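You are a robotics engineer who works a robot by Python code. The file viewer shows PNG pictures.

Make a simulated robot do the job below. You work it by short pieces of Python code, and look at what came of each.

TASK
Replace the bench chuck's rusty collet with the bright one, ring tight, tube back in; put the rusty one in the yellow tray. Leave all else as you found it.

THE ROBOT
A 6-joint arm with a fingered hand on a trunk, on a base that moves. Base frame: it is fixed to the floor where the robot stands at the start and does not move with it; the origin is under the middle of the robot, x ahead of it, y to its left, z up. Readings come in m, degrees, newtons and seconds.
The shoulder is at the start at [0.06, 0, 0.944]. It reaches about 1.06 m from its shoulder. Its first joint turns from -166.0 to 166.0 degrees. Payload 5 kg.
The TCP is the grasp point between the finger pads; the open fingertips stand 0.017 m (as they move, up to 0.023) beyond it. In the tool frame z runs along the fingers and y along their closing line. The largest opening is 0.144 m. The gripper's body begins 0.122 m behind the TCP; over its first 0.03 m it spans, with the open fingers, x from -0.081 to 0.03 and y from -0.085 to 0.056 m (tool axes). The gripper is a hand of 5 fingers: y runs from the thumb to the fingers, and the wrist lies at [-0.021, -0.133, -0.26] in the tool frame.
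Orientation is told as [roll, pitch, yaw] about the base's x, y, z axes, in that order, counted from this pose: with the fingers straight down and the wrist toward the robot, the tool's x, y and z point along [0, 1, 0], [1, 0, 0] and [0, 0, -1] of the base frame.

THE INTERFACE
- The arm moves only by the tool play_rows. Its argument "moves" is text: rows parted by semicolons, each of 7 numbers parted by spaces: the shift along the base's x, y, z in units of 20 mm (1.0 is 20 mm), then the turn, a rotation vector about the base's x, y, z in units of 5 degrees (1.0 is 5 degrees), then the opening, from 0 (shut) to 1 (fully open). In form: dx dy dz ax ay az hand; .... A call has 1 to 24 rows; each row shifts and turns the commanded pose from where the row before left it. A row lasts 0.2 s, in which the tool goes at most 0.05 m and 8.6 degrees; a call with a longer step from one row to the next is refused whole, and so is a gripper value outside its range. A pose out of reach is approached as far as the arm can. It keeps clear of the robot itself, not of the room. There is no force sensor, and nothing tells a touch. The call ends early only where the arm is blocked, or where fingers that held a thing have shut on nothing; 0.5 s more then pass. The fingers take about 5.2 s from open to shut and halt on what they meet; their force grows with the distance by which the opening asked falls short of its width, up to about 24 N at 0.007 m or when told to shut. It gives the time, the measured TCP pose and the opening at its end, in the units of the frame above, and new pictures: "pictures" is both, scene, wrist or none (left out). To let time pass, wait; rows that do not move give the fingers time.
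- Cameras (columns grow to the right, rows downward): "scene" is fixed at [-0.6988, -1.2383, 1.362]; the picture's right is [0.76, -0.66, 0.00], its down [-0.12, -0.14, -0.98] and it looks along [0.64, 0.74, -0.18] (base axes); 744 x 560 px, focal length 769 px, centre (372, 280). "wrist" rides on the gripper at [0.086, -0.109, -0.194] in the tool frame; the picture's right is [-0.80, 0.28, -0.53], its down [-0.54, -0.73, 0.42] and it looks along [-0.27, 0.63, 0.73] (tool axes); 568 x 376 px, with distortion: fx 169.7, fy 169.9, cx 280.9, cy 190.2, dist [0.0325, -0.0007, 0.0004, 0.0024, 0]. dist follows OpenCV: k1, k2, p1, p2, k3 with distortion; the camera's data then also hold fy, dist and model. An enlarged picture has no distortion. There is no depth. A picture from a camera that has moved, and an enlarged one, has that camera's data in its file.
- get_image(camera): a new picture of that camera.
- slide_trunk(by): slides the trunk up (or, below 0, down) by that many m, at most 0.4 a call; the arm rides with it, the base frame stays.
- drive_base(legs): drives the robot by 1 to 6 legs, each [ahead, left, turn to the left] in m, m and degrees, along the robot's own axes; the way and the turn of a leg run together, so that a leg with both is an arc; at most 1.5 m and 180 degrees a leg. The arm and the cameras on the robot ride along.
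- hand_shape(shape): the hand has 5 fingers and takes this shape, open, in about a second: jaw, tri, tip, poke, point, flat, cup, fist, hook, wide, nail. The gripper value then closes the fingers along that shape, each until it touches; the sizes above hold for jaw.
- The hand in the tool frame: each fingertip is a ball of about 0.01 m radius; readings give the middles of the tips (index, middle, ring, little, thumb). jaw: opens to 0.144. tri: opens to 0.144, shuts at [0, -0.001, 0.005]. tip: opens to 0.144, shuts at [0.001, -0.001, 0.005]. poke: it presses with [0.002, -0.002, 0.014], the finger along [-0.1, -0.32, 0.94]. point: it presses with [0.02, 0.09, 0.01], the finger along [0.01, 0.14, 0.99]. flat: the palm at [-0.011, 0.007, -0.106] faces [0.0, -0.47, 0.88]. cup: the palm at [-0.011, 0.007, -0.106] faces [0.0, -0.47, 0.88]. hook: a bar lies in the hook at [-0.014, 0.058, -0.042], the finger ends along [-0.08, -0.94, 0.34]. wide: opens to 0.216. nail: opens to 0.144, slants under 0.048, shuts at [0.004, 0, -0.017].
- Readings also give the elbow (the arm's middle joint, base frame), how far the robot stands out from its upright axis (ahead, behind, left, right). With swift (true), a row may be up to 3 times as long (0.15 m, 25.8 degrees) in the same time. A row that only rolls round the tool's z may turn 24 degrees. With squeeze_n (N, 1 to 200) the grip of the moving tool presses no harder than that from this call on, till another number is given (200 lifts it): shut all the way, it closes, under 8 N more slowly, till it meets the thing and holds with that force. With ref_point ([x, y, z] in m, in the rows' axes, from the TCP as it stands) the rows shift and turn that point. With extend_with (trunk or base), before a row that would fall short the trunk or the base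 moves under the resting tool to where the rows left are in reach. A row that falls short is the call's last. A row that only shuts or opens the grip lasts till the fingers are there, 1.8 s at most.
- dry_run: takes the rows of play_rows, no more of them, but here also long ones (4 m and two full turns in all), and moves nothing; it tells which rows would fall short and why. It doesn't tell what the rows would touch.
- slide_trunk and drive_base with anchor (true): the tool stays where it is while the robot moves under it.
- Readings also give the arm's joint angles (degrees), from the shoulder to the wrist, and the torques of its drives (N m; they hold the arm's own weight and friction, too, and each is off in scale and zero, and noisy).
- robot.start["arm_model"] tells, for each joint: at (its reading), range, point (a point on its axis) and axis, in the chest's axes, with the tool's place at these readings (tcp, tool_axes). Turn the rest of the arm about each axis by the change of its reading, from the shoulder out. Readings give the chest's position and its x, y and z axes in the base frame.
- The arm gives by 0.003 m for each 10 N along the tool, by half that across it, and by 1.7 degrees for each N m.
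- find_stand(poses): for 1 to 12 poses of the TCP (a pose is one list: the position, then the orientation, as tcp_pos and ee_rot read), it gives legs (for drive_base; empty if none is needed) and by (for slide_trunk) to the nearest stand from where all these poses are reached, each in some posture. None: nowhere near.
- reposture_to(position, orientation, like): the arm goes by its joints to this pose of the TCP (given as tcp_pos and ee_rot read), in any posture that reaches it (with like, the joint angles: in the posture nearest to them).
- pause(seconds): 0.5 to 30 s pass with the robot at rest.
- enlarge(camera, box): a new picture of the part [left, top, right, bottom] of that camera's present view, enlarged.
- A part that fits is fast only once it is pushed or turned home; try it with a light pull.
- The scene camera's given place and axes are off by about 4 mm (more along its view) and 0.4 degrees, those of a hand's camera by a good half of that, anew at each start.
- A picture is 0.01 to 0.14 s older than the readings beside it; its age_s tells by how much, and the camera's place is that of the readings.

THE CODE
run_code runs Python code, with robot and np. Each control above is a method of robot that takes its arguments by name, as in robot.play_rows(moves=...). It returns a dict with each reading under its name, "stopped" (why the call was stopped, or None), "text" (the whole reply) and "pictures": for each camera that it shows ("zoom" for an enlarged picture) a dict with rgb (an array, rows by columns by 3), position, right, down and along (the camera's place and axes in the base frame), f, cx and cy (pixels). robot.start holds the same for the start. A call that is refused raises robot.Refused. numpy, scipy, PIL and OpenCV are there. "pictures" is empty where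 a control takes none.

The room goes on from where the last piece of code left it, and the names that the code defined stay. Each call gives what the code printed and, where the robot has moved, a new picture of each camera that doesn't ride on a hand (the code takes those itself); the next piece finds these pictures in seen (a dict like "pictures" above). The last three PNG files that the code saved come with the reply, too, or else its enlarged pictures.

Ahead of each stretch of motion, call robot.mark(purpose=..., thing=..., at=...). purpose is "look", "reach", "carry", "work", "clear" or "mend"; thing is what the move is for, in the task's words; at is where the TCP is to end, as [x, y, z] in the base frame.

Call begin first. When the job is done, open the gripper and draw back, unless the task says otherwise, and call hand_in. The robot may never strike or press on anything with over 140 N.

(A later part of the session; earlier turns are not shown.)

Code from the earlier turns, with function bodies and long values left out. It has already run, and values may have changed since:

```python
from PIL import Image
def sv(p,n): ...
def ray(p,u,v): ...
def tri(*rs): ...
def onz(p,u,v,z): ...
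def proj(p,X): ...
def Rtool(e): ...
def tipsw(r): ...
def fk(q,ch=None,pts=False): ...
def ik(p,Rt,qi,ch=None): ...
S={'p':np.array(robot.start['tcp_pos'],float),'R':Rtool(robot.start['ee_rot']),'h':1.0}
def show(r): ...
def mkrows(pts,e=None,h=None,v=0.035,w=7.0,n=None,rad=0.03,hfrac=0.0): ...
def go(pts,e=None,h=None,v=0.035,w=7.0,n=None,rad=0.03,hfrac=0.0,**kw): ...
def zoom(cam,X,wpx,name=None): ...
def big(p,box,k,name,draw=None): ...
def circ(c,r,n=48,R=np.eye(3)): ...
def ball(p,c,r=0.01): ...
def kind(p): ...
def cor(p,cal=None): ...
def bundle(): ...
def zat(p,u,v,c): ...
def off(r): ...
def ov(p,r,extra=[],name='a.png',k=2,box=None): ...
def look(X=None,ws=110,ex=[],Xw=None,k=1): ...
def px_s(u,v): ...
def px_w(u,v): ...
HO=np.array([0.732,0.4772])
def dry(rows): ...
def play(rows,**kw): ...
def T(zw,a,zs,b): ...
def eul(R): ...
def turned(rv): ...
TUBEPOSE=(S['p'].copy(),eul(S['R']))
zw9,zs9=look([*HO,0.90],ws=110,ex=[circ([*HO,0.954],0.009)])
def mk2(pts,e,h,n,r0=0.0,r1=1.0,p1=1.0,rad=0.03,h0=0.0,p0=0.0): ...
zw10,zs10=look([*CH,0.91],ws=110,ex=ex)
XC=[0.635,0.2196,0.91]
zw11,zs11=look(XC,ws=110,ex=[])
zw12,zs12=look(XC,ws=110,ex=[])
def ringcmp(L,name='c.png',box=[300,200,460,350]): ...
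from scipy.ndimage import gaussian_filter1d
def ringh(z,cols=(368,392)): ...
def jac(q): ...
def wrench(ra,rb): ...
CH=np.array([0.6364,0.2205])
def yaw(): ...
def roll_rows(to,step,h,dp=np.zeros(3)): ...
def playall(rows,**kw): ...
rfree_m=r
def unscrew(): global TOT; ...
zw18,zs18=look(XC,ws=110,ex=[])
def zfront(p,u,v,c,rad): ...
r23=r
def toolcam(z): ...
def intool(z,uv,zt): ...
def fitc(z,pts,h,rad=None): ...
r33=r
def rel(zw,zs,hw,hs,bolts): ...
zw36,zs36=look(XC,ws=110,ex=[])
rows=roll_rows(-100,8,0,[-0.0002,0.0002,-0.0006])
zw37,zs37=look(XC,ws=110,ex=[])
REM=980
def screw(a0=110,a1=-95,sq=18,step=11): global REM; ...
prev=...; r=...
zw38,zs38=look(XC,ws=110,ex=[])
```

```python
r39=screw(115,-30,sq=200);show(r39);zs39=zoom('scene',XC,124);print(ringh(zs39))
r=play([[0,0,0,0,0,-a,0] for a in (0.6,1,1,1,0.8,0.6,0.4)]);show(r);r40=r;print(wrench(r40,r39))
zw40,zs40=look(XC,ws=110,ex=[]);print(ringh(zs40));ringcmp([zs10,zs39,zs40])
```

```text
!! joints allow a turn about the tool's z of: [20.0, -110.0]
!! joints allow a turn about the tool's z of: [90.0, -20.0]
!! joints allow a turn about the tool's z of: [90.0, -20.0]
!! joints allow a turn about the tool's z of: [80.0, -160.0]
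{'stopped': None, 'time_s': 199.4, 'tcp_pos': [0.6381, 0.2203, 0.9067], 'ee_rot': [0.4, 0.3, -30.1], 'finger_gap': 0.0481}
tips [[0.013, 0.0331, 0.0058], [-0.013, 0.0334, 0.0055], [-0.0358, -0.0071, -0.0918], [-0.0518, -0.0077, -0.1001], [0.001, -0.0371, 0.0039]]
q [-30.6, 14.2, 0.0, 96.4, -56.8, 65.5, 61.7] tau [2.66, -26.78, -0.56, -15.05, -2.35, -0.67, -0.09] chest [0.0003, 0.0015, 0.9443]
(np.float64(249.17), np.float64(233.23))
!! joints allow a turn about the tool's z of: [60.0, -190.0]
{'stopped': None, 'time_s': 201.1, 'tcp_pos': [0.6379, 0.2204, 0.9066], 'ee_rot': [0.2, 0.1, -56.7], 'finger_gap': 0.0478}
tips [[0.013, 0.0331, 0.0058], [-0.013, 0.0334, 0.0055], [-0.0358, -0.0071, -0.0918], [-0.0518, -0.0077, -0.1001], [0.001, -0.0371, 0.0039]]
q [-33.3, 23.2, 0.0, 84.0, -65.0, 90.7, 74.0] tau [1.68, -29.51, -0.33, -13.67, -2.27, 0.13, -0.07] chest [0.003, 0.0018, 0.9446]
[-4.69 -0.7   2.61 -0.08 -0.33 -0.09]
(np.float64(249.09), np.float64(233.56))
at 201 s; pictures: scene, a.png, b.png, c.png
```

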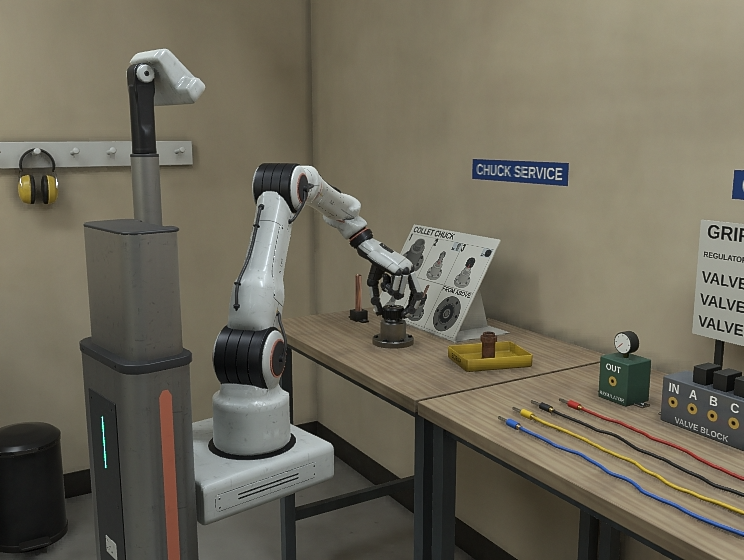

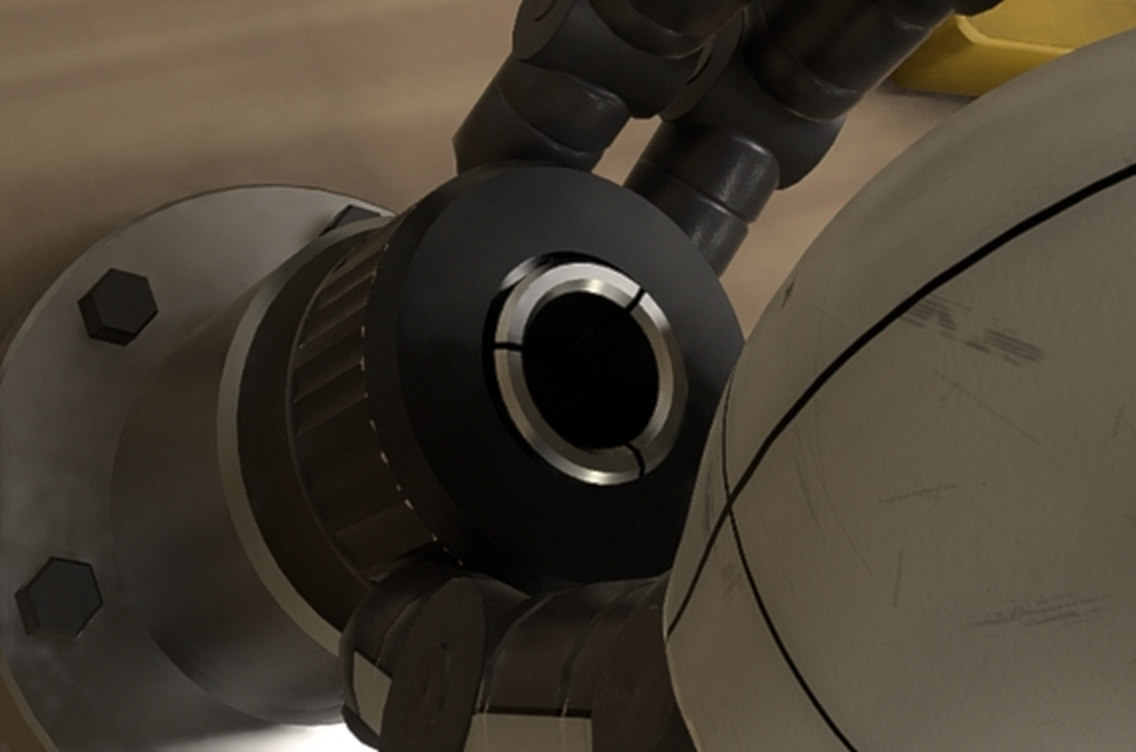

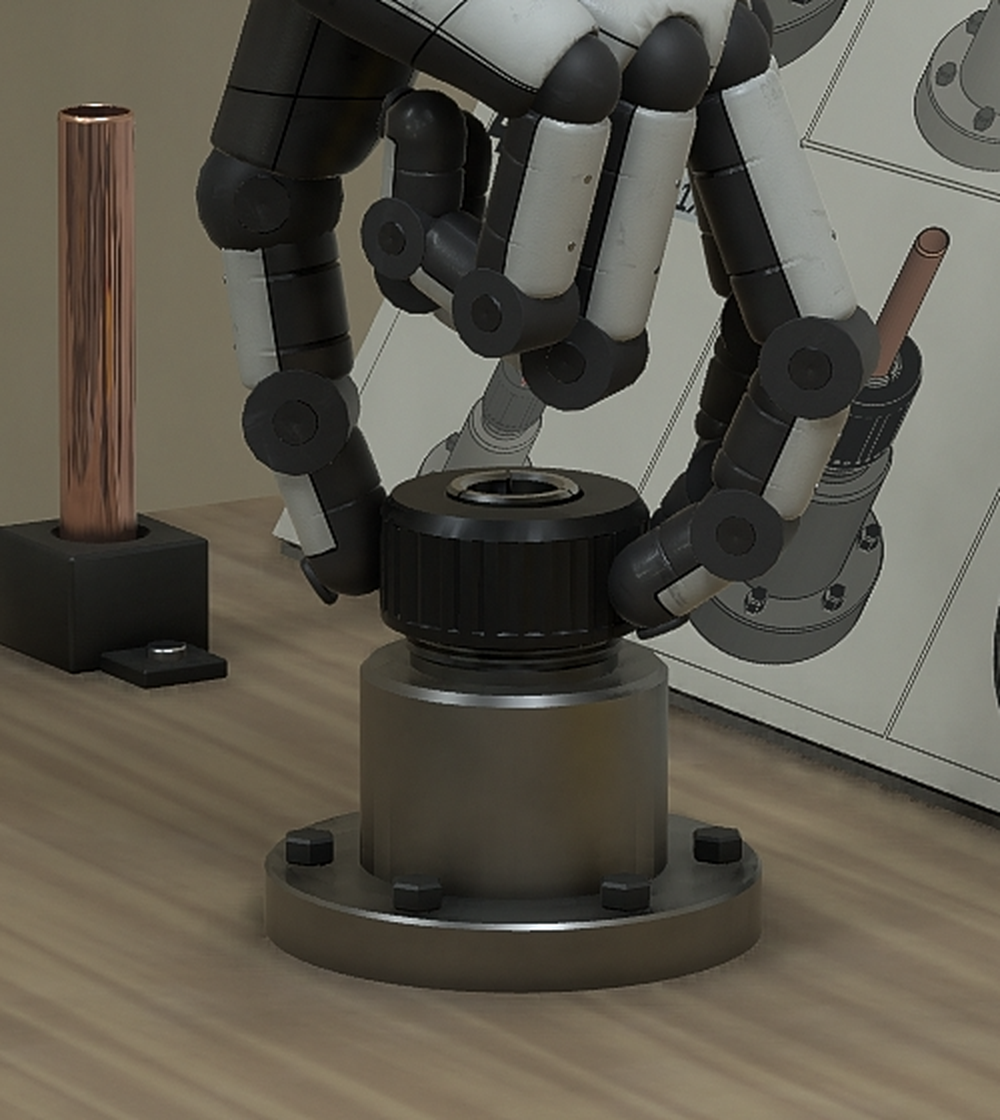

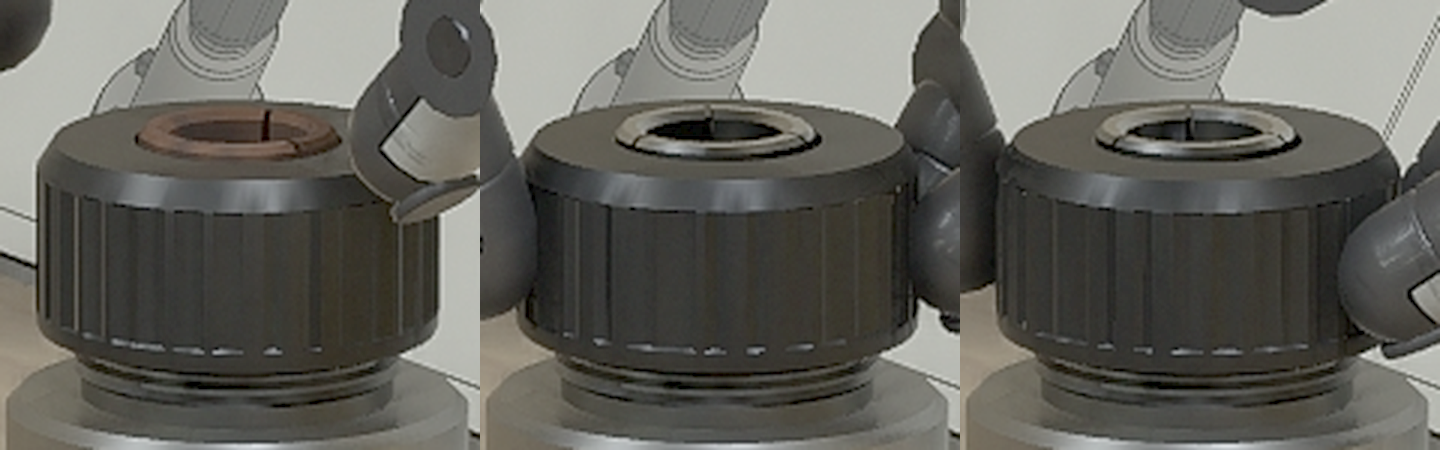

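```python
r=play([[0,0,0,0,0,-a,0] for a in (0.5,0.8,0.8,0.7,0.6,0.4)]);show(r);r41=r;print(wrench(r41,r40))
zw41,zs41=look(XC,ws=110,ex=[]);print(ringh(zs41));ringcmp([zs10,zs40,zs41])
```

```text
!! joints allow a turn about the tool's z of: [40.0, -90.0]
{'stopped': None, 'time_s': 202.5, 'tcp_pos': [0.6382, 0.2207, 0.9065], 'ee_rot': [0.3, 0.0, -75.6], 'finger_gap': 0.0477}
tips [[0.013, 0.0331, 0.0058], [-0.013, 0.0334, 0.0055], [-0.0358, -0.0071, -0.0918], [-0.0518, -0.0077, -0.1001], [-0.0003, -0.0375, 0.005]]
q [-33.4, 31.0, 0.0, 72.6, -70.0, 109.4, 78.2] tau [0.08, -32.02, -0.41, -13.92, -1.67, 0.35, 0.01] chest [0.0033, 0.0017, 0.9445]
[-1.7   2.45  2.21  0.15 -0.1  -0.07]
(np.float64(251.24), np.float64(233.7))
at 202 s; pictures: scene, a.png, b.png, c.png
```

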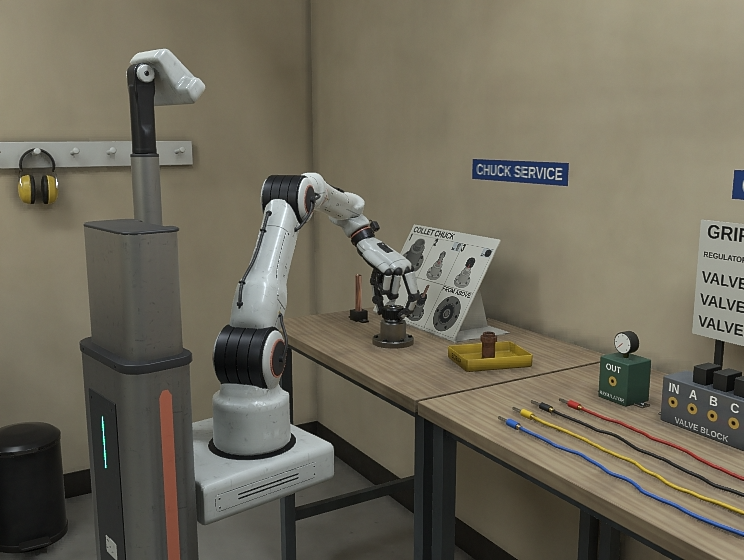

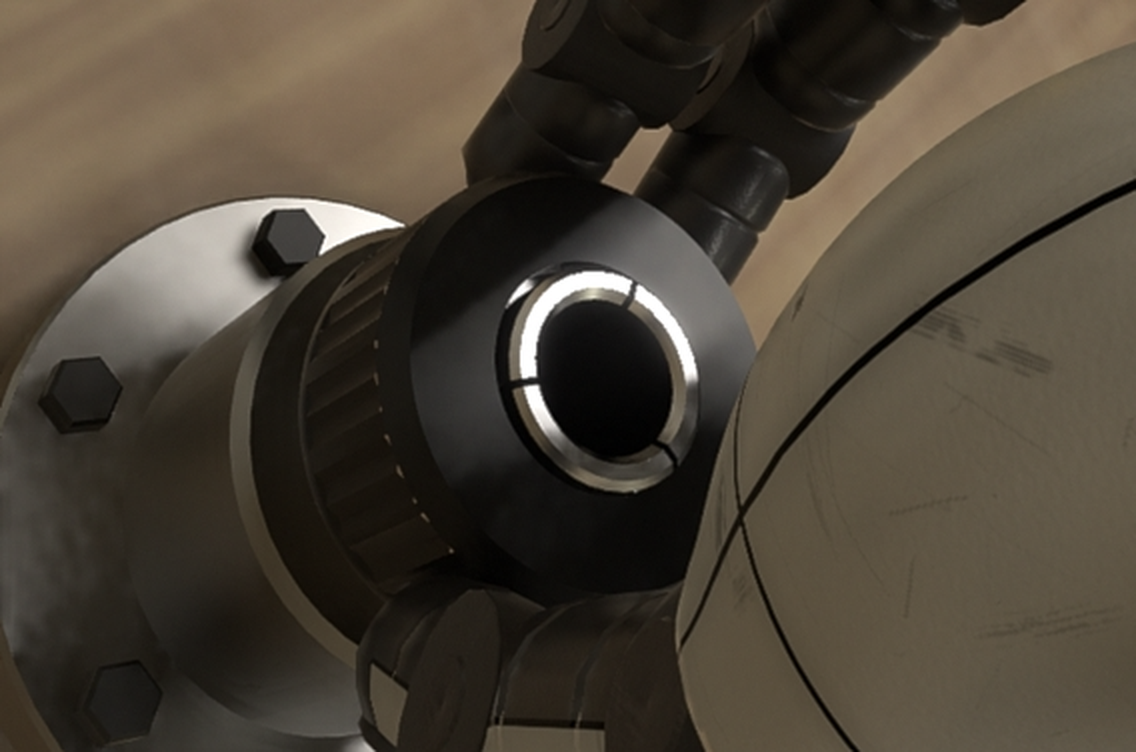

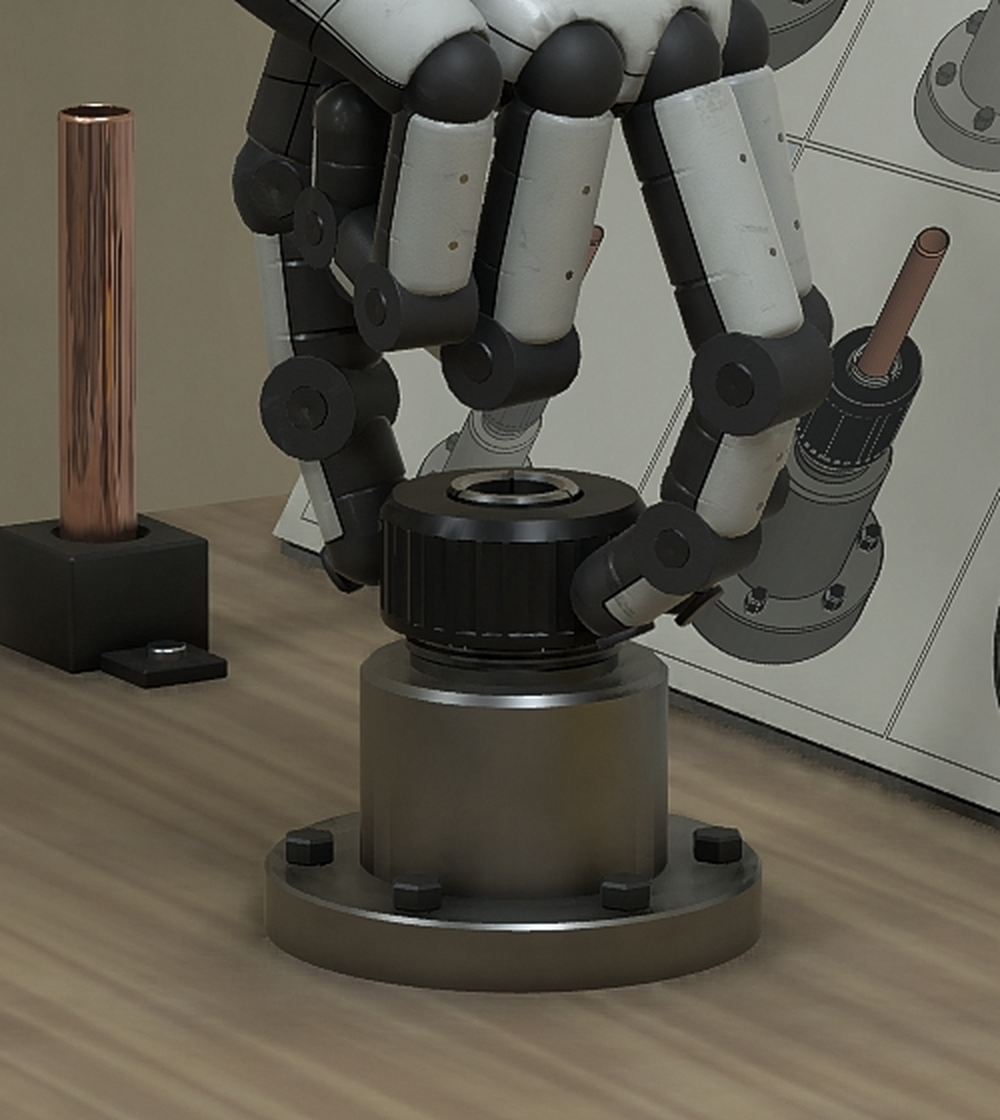

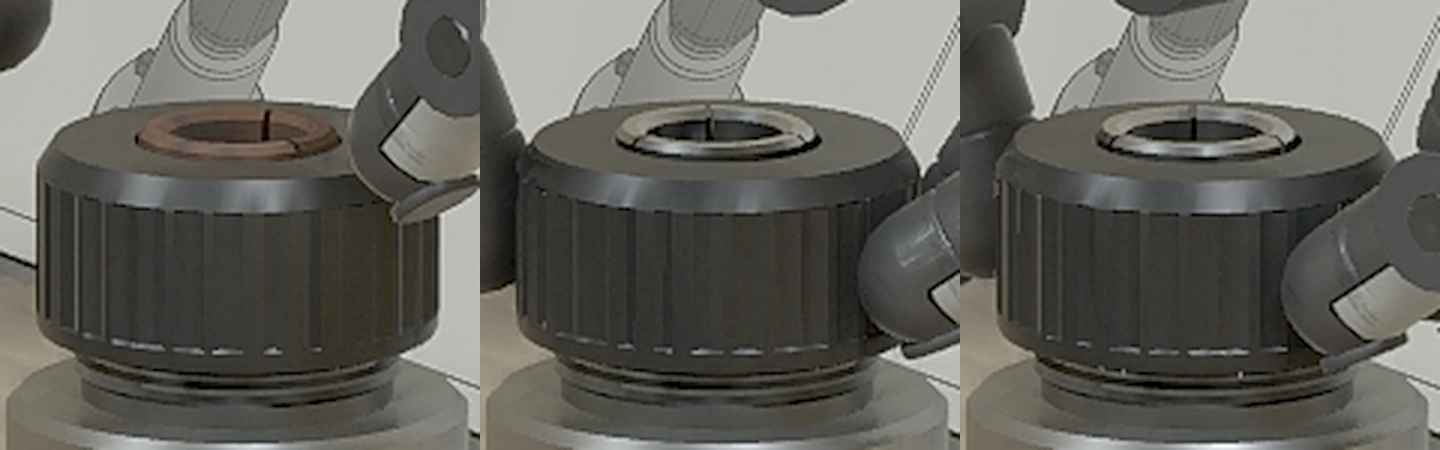

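```python
def wfix(): return robot.enlarge(camera='wrist',box=[228,190,323,253])['pictures']['zoom']
k41=wfix()
r=play([[0,0,0,0,0,-a,0] for a in (0.5,0.8,0.9,0.9,0.8,0.6,0.4)]);show(r);r42=r;print(wrench(r42,rfree_m))
k42=wfix()
zs42=zoom('scene',XC,124);print(ringh(zs42));ringcmp([zs10,zs41,zs42])
ringcmp([k41,k42],'a.png',[100,80,330,340])
```

```text
!! joints allow a turn about the tool's z of: [10.0, -230.0]
{'stopped': None, 'time_s': 204.3, 'tcp_pos': [0.6386, 0.2204, 0.907], 'ee_rot': [0.2, 0.2, -99.3], 'finger_gap': 0.0465}
tips [[0.0137, 0.0323, 0.0057], [-0.0113, 0.0351, 0.0056], [-0.0362, -0.0063, -0.0928], [-0.0518, -0.0077, -0.1001], [-0.0036, -0.0367, 0.0045]]
q [-31.6, 41.3, 0.0, 56.0, -78.8, 135.1, 78.2] tau [-0.06, -34.42, -0.68, -12.46, -0.61, 1.82, 0.21] chest [0.0024, 0.002, 0.9442]
[-7.82 -0.01  1.5   0.13  0.03 -0.67]
(np.float64(249.07), np.float64(233.84))
at 204 s; pictures: scene, c.png, a.png
```

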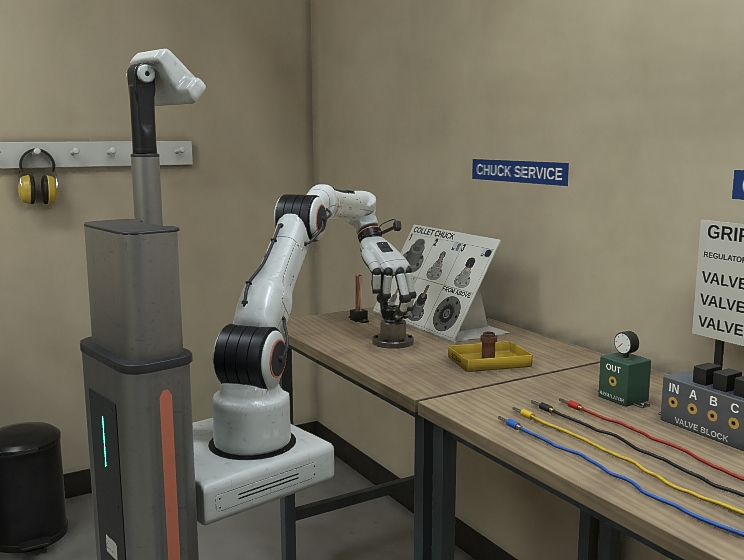

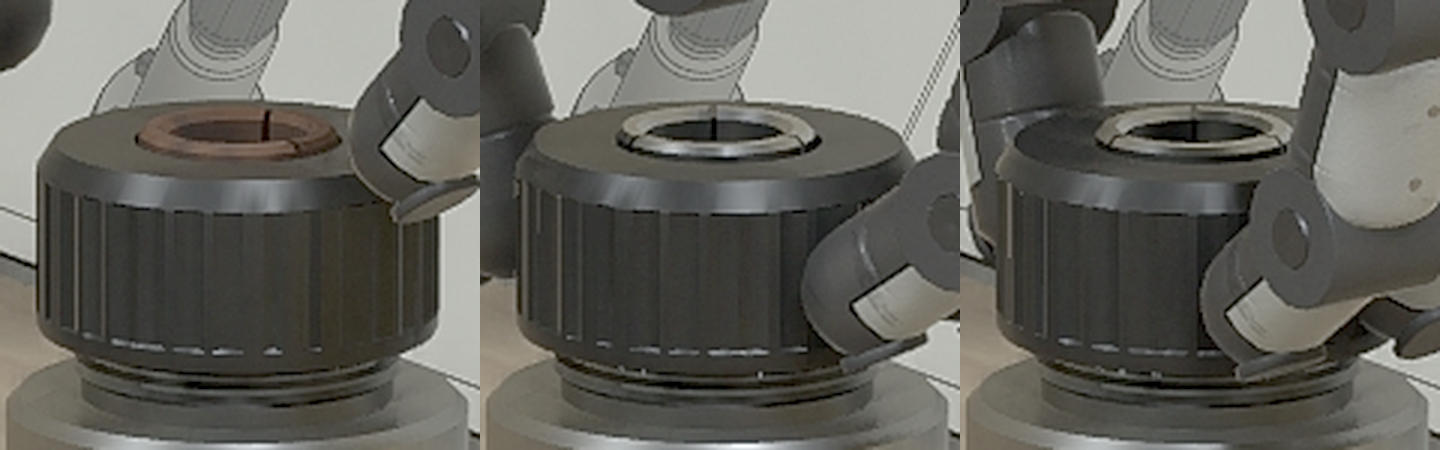

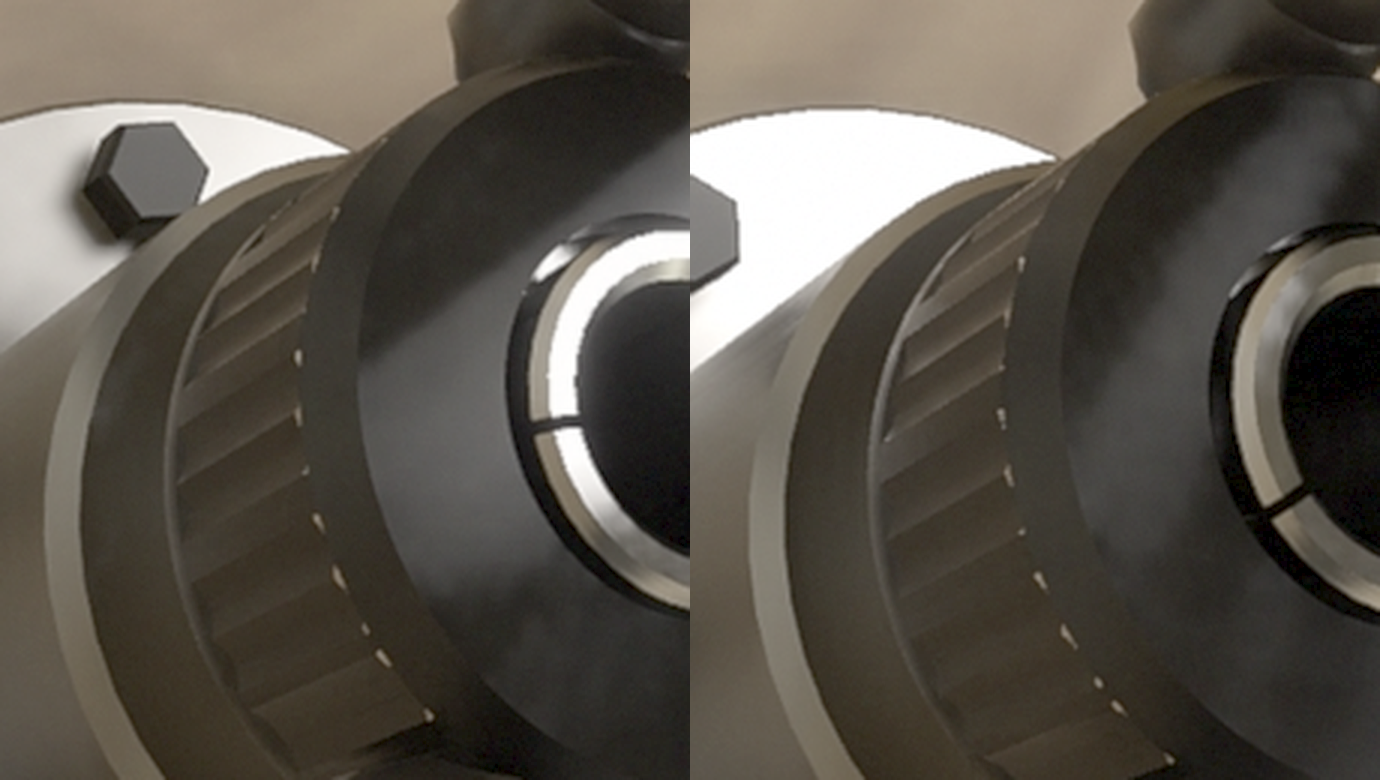

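```python
r=play([[0,0,0,0,0,-a,0] for a in (0.4,0.5,0.4)]);show(r);r43=r;print(wrench(r43,rfree_m),yaw())
k43=wfix()
zs43=zoom('scene',XC,124);print(ringh(zs43))
ims=[np.array(big(z,[305,255,395,335],7,None)).astype(float) for z in (zs42,zs43)]
Image.fromarray((255*np.clip(np.concatenate(ims,0)/90,0,1)**0.8).astype(np.uint8)).save('c.png')
ringcmp([k42,k43],'a.png',[100,80,330,340])
```

```text
!! joints allow a turn about the tool's z of: [10.0, -120.0]
{'stopped': None, 'time_s': 205.4, 'tcp_pos': [0.6387, 0.2207, 0.907], 'ee_rot': [0.3, -0.2, -105.3], 'finger_gap': 0.0462}
tips [[0.0137, 0.0323, 0.0057], [-0.0123, 0.0342, 0.0061], [-0.0362, -0.0063, -0.0928], [-0.0518, -0.0077, -0.1001], [-0.0036, -0.0367, 0.0045]]
q [-30.9, 44.5, 0.0, 50.9, -83.4, 143.8, 75.8] tau [-0.65, -35.42, -0.62, -13.81, -0.64, 1.35, 0.61] chest [0.0022, 0.0018, 0.9442]
[-3.43  3.17  2.07  0.15 -0.03 -0.97] -107.00000000000027
(np.float64(251.22), np.float64(233.68))
at 205 s; pictures: scene, c.png, a.png
```

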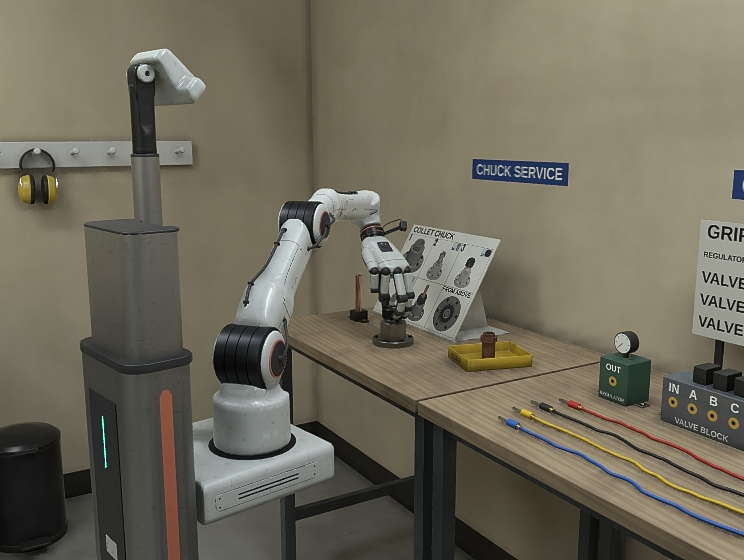

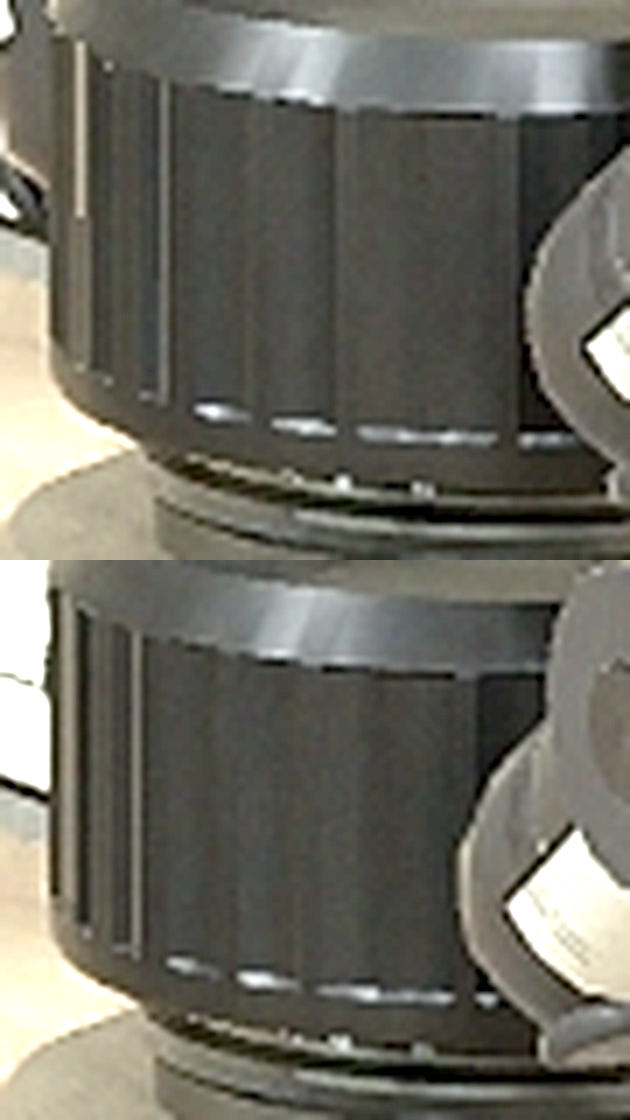

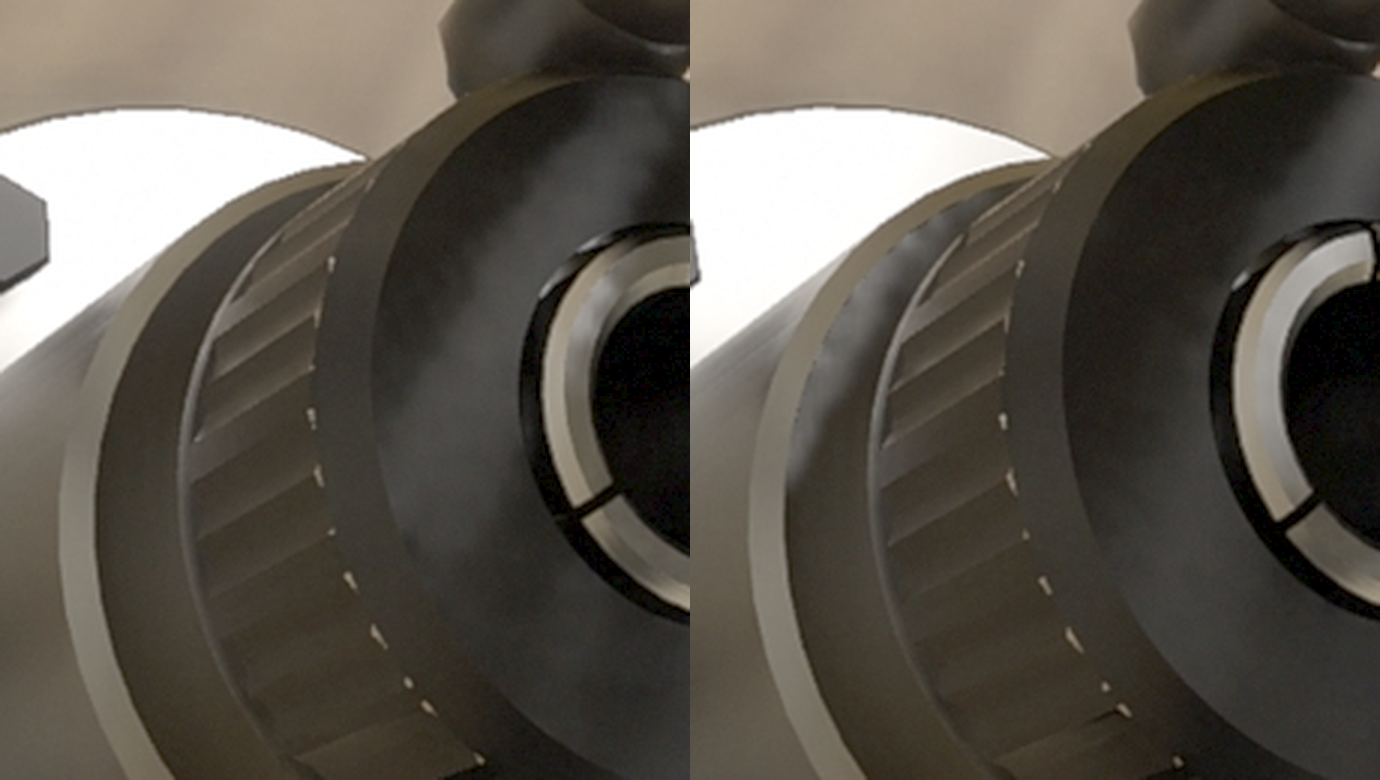

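```python
robot.mark(purpose='clear',thing='ring',at=[*CH,0.96])
r=play([[0,0,0,0,0,0,0.5]]);show(r);r44=r;print(wrench(r43,r44))
zs44=zoom('scene',XC,124);print(ringh(zs44))
ims=[np.array(big(z,[305,225,415,335],6,None)).astype(float) for z in (zs43,zs44,zs10,zs11)]
Image.fromarray((255*np.clip(np.concatenate([np.concatenate(ims[:2],0),np.concatenate(ims[2:],0)],1)/130,0,1)**0.7).astype(np.uint8)).save('c.png')
from scipy.ndimage import shift as ndshift
def dv(a,b,box):
    A=a['rgb'].astype(float).mean(2)[box[1]-5:box[3]+5,box[0]:box[2]].mean(1);B=b['rgb'].astype(float).mean(2)[box[1]-5:box[3]+5,box[0]:box[2]].mean(1)
    A=gaussian_filter1d(A,0.8,order=1);B=gaussian_filter1d(B,0.8,order=1)
    ss=np.arange(-3,3,0.02);c=[np.corrcoef(ndshift(A,s,mode='nearest')[5:-5],B[5:-5])[0,1] for s in ss];return round(ss[np.argmax(c)],2),round(max(c),2)
for z in (zs12,zs39,zs40,zs41,zs42,zs43,zs44):
    print([dv(zs11,z,b) for b in ([335,252,365,274],[340,310,368,322],[392,228,402,237])])
```

```text
!! joints allow a turn about the tool's z of: [10.0, -120.0]
{'stopped': None, 'time_s': 207.1, 'tcp_pos': [0.6358, 0.2195, 0.9081], 'ee_rot': [-0.1, 0.0, -106.9], 'finger_gap': 0.0713}
tips [[0.013, 0.0455, 0.0058], [-0.0119, 0.0458, 0.0062], [-0.0351, -0.0101, -0.0804], [-0.0513, -0.0111, -0.088], [-0.0003, -0.0472, 0.0039]]
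q [-30.7, 45.0, 0.0, 50.1, -84.2, 145.8, 75.3] tau [0.64, -34.84, -0.41, -13.13, -1.61, -0.54, 0.03] chest [0.0019, 0.002, 0.9442]
[-3.88  2.57  2.13 -0.03  0.03 -1.02]
(np.float64(251.09), np.float64(233.49))
[(np.float64(0.84), np.float64(-0.08)), (np.float64(-0.52), np.float64(0.87)), (np.float64(-1.1), np.float64(1.0))]
[(np.float64(0.02), np.float64(0.98)), (np.float64(0.06), np.float64(0.93)), (np.float64(-0.32), np.float64(0.96))]
[(np.float64(0.04), np.float64(0.97)), (np.float64(0.14), np.float64(0.98)), (np.float64(-0.06), np.float64(0.96))]
[(np.float64(0.48), np.float64(0.96)), (np.float64(0.8), np.float64(0.91)), (np.float64(0.08), np.float64(0.96))]
[(np.float64(0.28), np.float64(0.94)), (np.float64(0.54), np.float64(0.97)), (np.float64(0.24), np.float64(0.97))]
[(np.float64(0.38), np.float64(0.96)), (np.float64(0.56), np.float64(0.93)), (np.float64(0.0), np.float64(0.94))]
[(np.float64(-0.02), np.float64(0.94)), (np.float64(-0.08), np.float64(0.96)), (np.float64(-0.14), np.float64(0.95))]
at 207 s; pictures: scene, c.png
```

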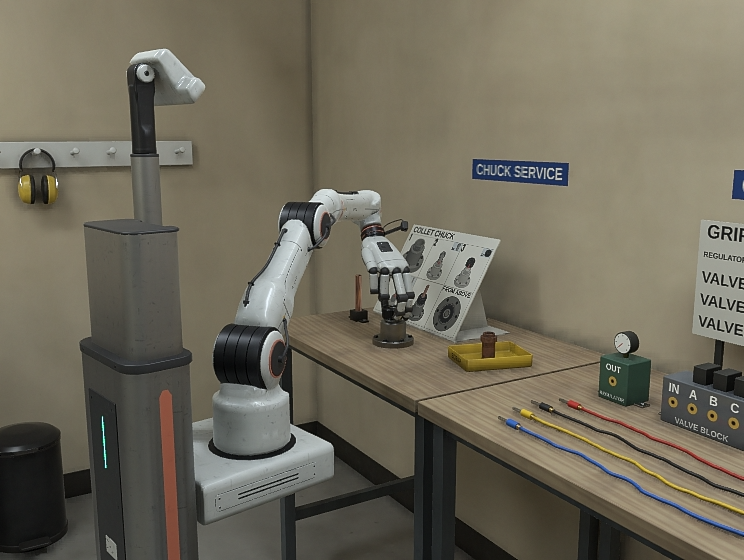

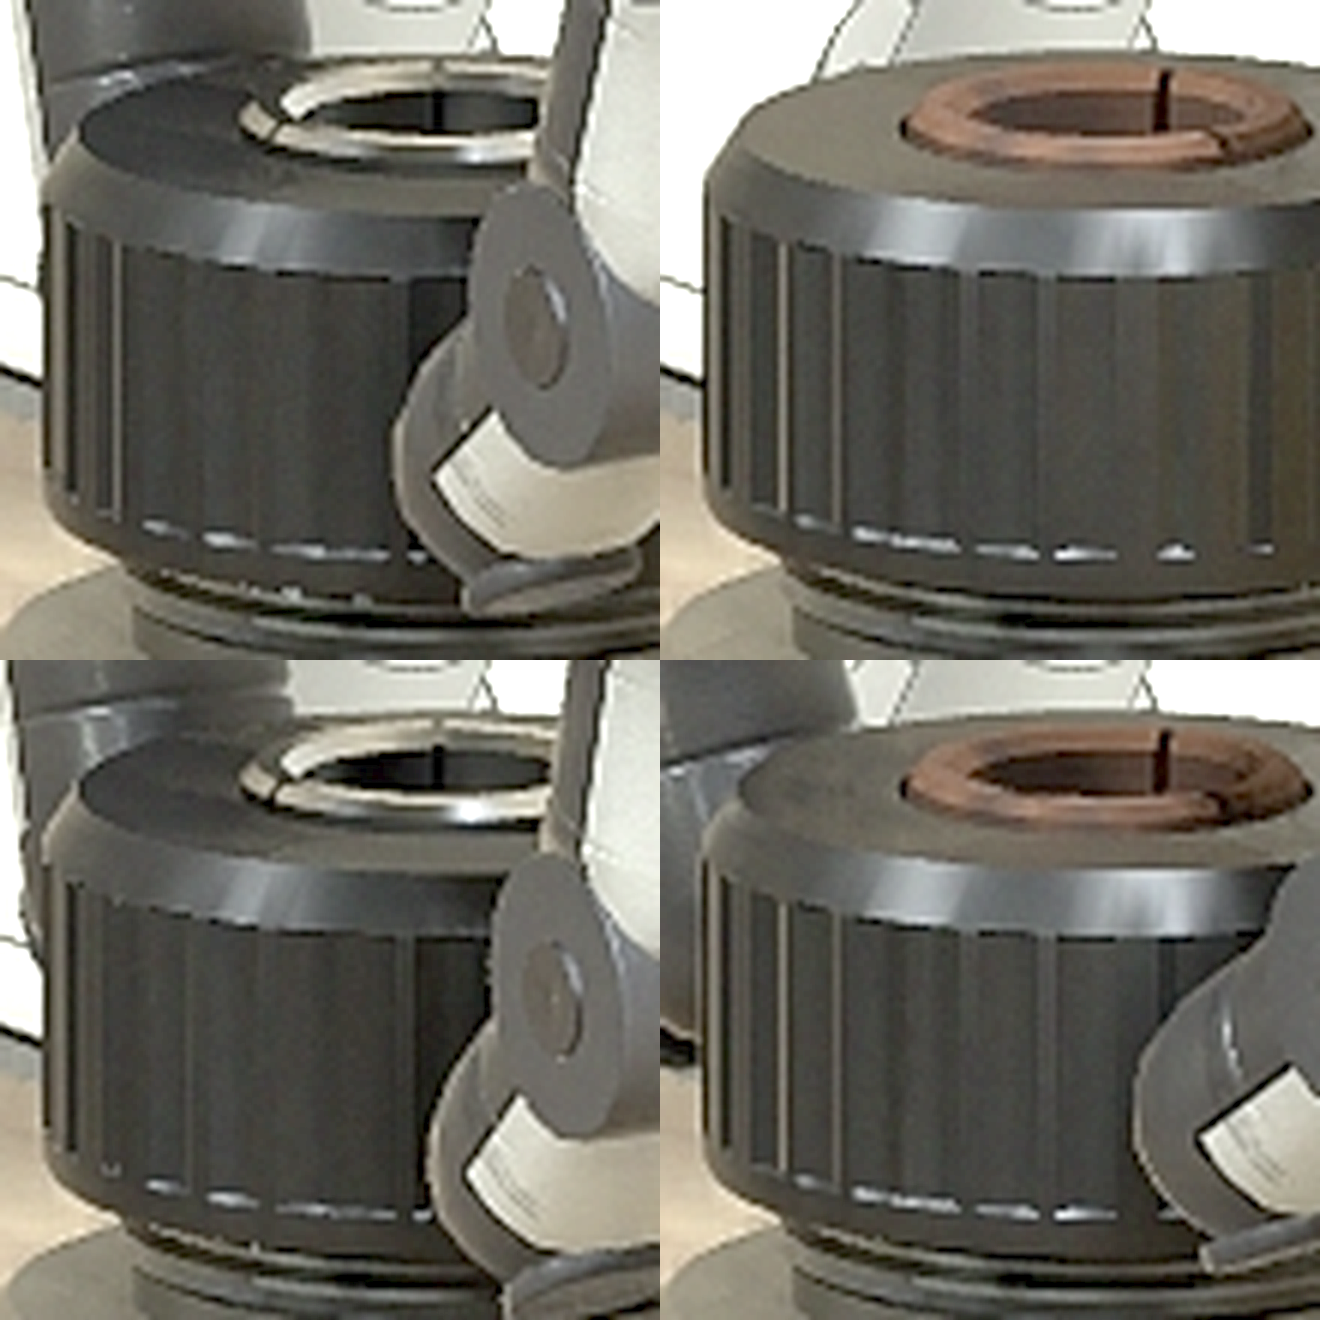

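```python
robot.mark(purpose='work',thing='ring',at=[*CH,0.908])
r=play(roll_rows(20,15,0.5,np.array([0.6368,0.2203,0.9082])-S['p']));rf=r
za=zoom('scene',XC,124)
r=play([[0,0,0,0,0,0,0]]+[[0,0,0,0,0,-a,0] for a in (0.3,0.5,0.6,0.6,0.6,0.5,0.3)],squeeze_n=200);show(r);print(wrench(r,rf),wrench(r,r33),yaw())
zb=zoom('scene',XC,124)
def cmp2(L,name='c.png'):
    ims=[np.array(big(z,[305,255,455,330],6,None)).astype(float) for z in L]
    Image.fromarray((255*np.clip(np.concatenate(ims,0)/90,0,1)**0.8).astype(np.uint8)).save(name)
cmp2([zs10,za,zb]);print(ringh(za),ringh(zb))
for z in (za,zb): print([dv(zs10,z,b) for b in ([350,252,400,274],[350,310,400,322],[392,228,402,237])])
```

```text
!! joints allow a turn about the tool's z of: [130.0, -110.0]
!! joints allow a turn about the tool's z of: [110.0, -130.0]
{'stopped': None, 'time_s': 212.8, 'tcp_pos': [0.6365, 0.2228, 0.9084], 'ee_rot': [0.1, -0.1, 4.5], 'finger_gap': 0.0449}
tips [[0.014, 0.032, 0.0065], [-0.0116, 0.0349, 0.0057], [-0.0352, -0.0067, -0.0932], [-0.0515, -0.0078, -0.1], [-0.0075, -0.0371, 0.0042]]
q [-22.9, 8.1, 0.0, 104.4, -29.9, 38.7, 21.8] tau [3.5, -26.28, -0.62, -18.49, -0.89, -1.65, 0.75] chest [0.0006, 0.0004, 0.9443]
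[ 1.7  -4.19  3.12 -0.64 -0.25 -1.49] [ 1.5  -2.55  2.64  0.06  0.04 -0.89] 3.0000000000000764
(np.float64(251.15), np.float64(241.05)) (np.float64(251.44), np.float64(241.28))
[(np.float64(0.3), np.float64(0.95)), (np.float64(0.2), np.float64(0.99)), (np.float64(0.0), np.float64(0.81))]
[(np.float64(0.76), np.float64(0.86)), (np.float64(0.54), np.float64(0.98)), (np.float64(0.54), np.float64(0.87))]
at 213 s; pictures: scene, c.png
```

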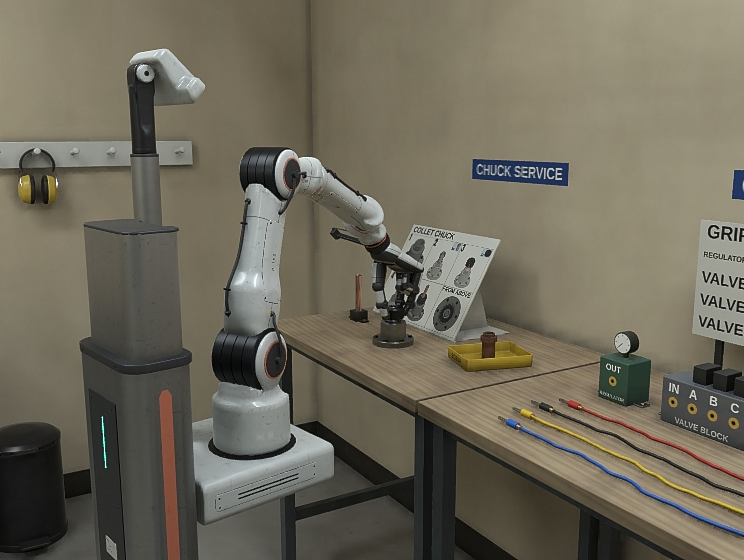

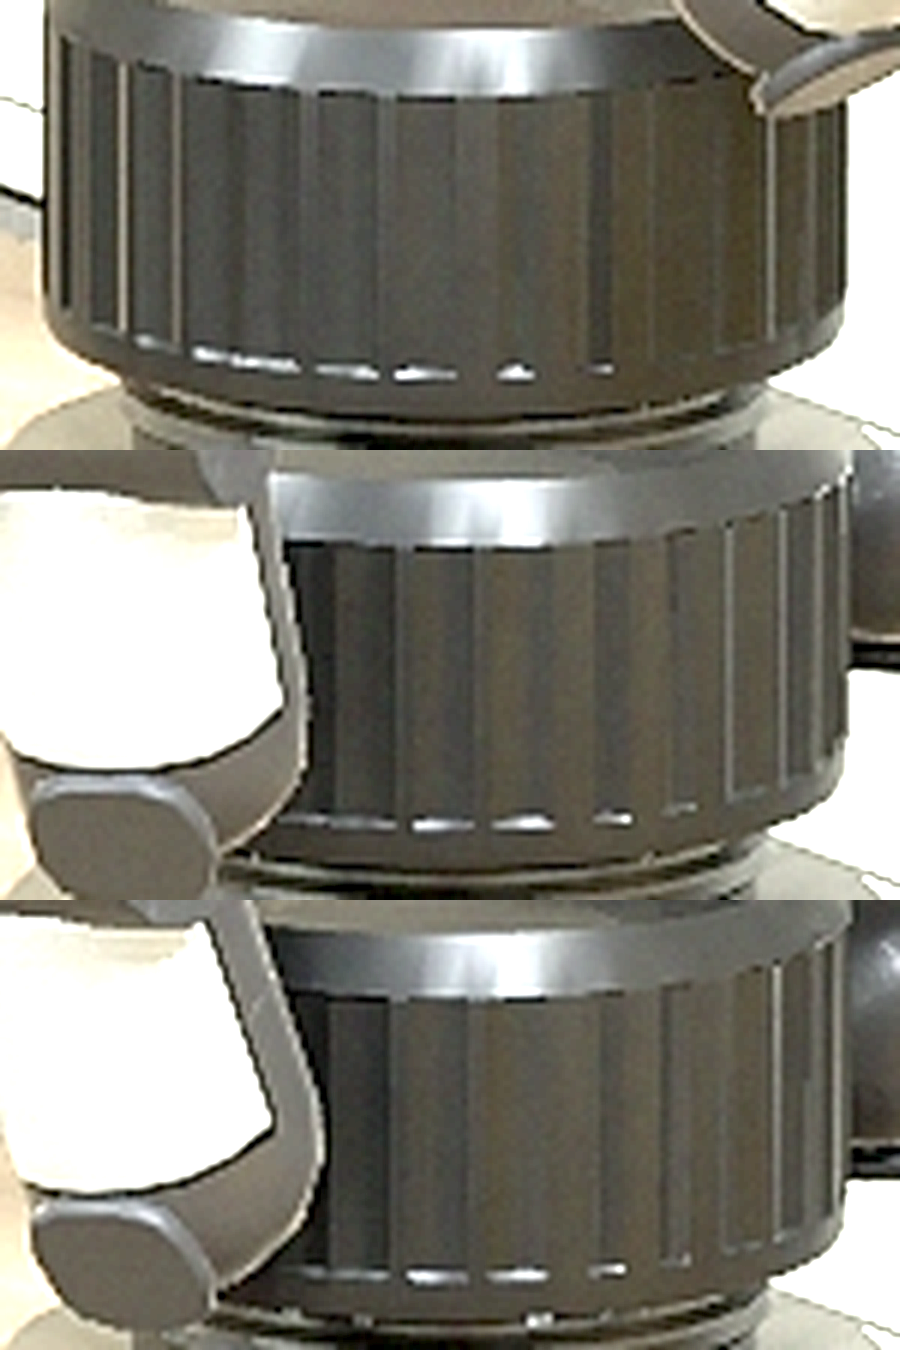

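```python
robot.mark(purpose='clear',thing='ring',at=[*CH,0.96])
r=play([[0,0,0,0,0,0,0.48]])
print(TUBEPOSE)
TP=np.array([0.7306,0.4766])
robot.mark(purpose='reach',thing='tube',at=[*TP,0.941])
rows=mk2([[0.6368,0.2203,0.965],[0.69,0.38,0.998],[*TP,0.998],[*TP,0.941]],[0,0,15],0.3,16,r0=0.15,r1=0.7,rad=0.025,h0=0.3)
r=play(rows);show(r);off(r);r45=r
zw45,zs45=look([*HO,0.90],ws=110,ex=[])
print(zw9['cx'],zw9['cy'],zw45['cx'],zw45['cy'])
```

```text
!! joints allow a turn about the tool's z of: [110.0, -130.0]
(array([0.7307, 0.4764, 0.9391]), array([ 1.1325, -1.1833, 14.9883]))
max step 0.02664705170572546 1.7142857142857013
!! joints allow a turn about the tool's z of: [20.0, -50.0]
{'stopped': None, 'time_s': 218.2, 'tcp_pos': [0.7309, 0.4766, 0.9406], 'ee_rot': [-0.3, 0.4, 15.0], 'finger_gap': 0.0423}
tips [[0.0119, 0.032, 0.0059], [-0.0124, 0.0318, 0.0071], [-0.0354, -0.0093, -0.0774], [-0.0511, -0.0108, -0.0878], [0.0008, -0.0334, 0.0044]]
q [-37.6, 45.4, 0.0, 44.8, -34.2, 66.0, 9.5] tau [0.68, -39.22, -0.59, -17.04, -0.73, -2.12, 0.16] chest [0.0016, 0.0017, 0.9439]
cmd [0.7306 0.4766 0.941 ] meas-cmd [ 0.0003  0.     -0.0004]
361.0 -34.2 361.0 -29.0
at 218 s; pictures: scene, a.png, b.png
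```

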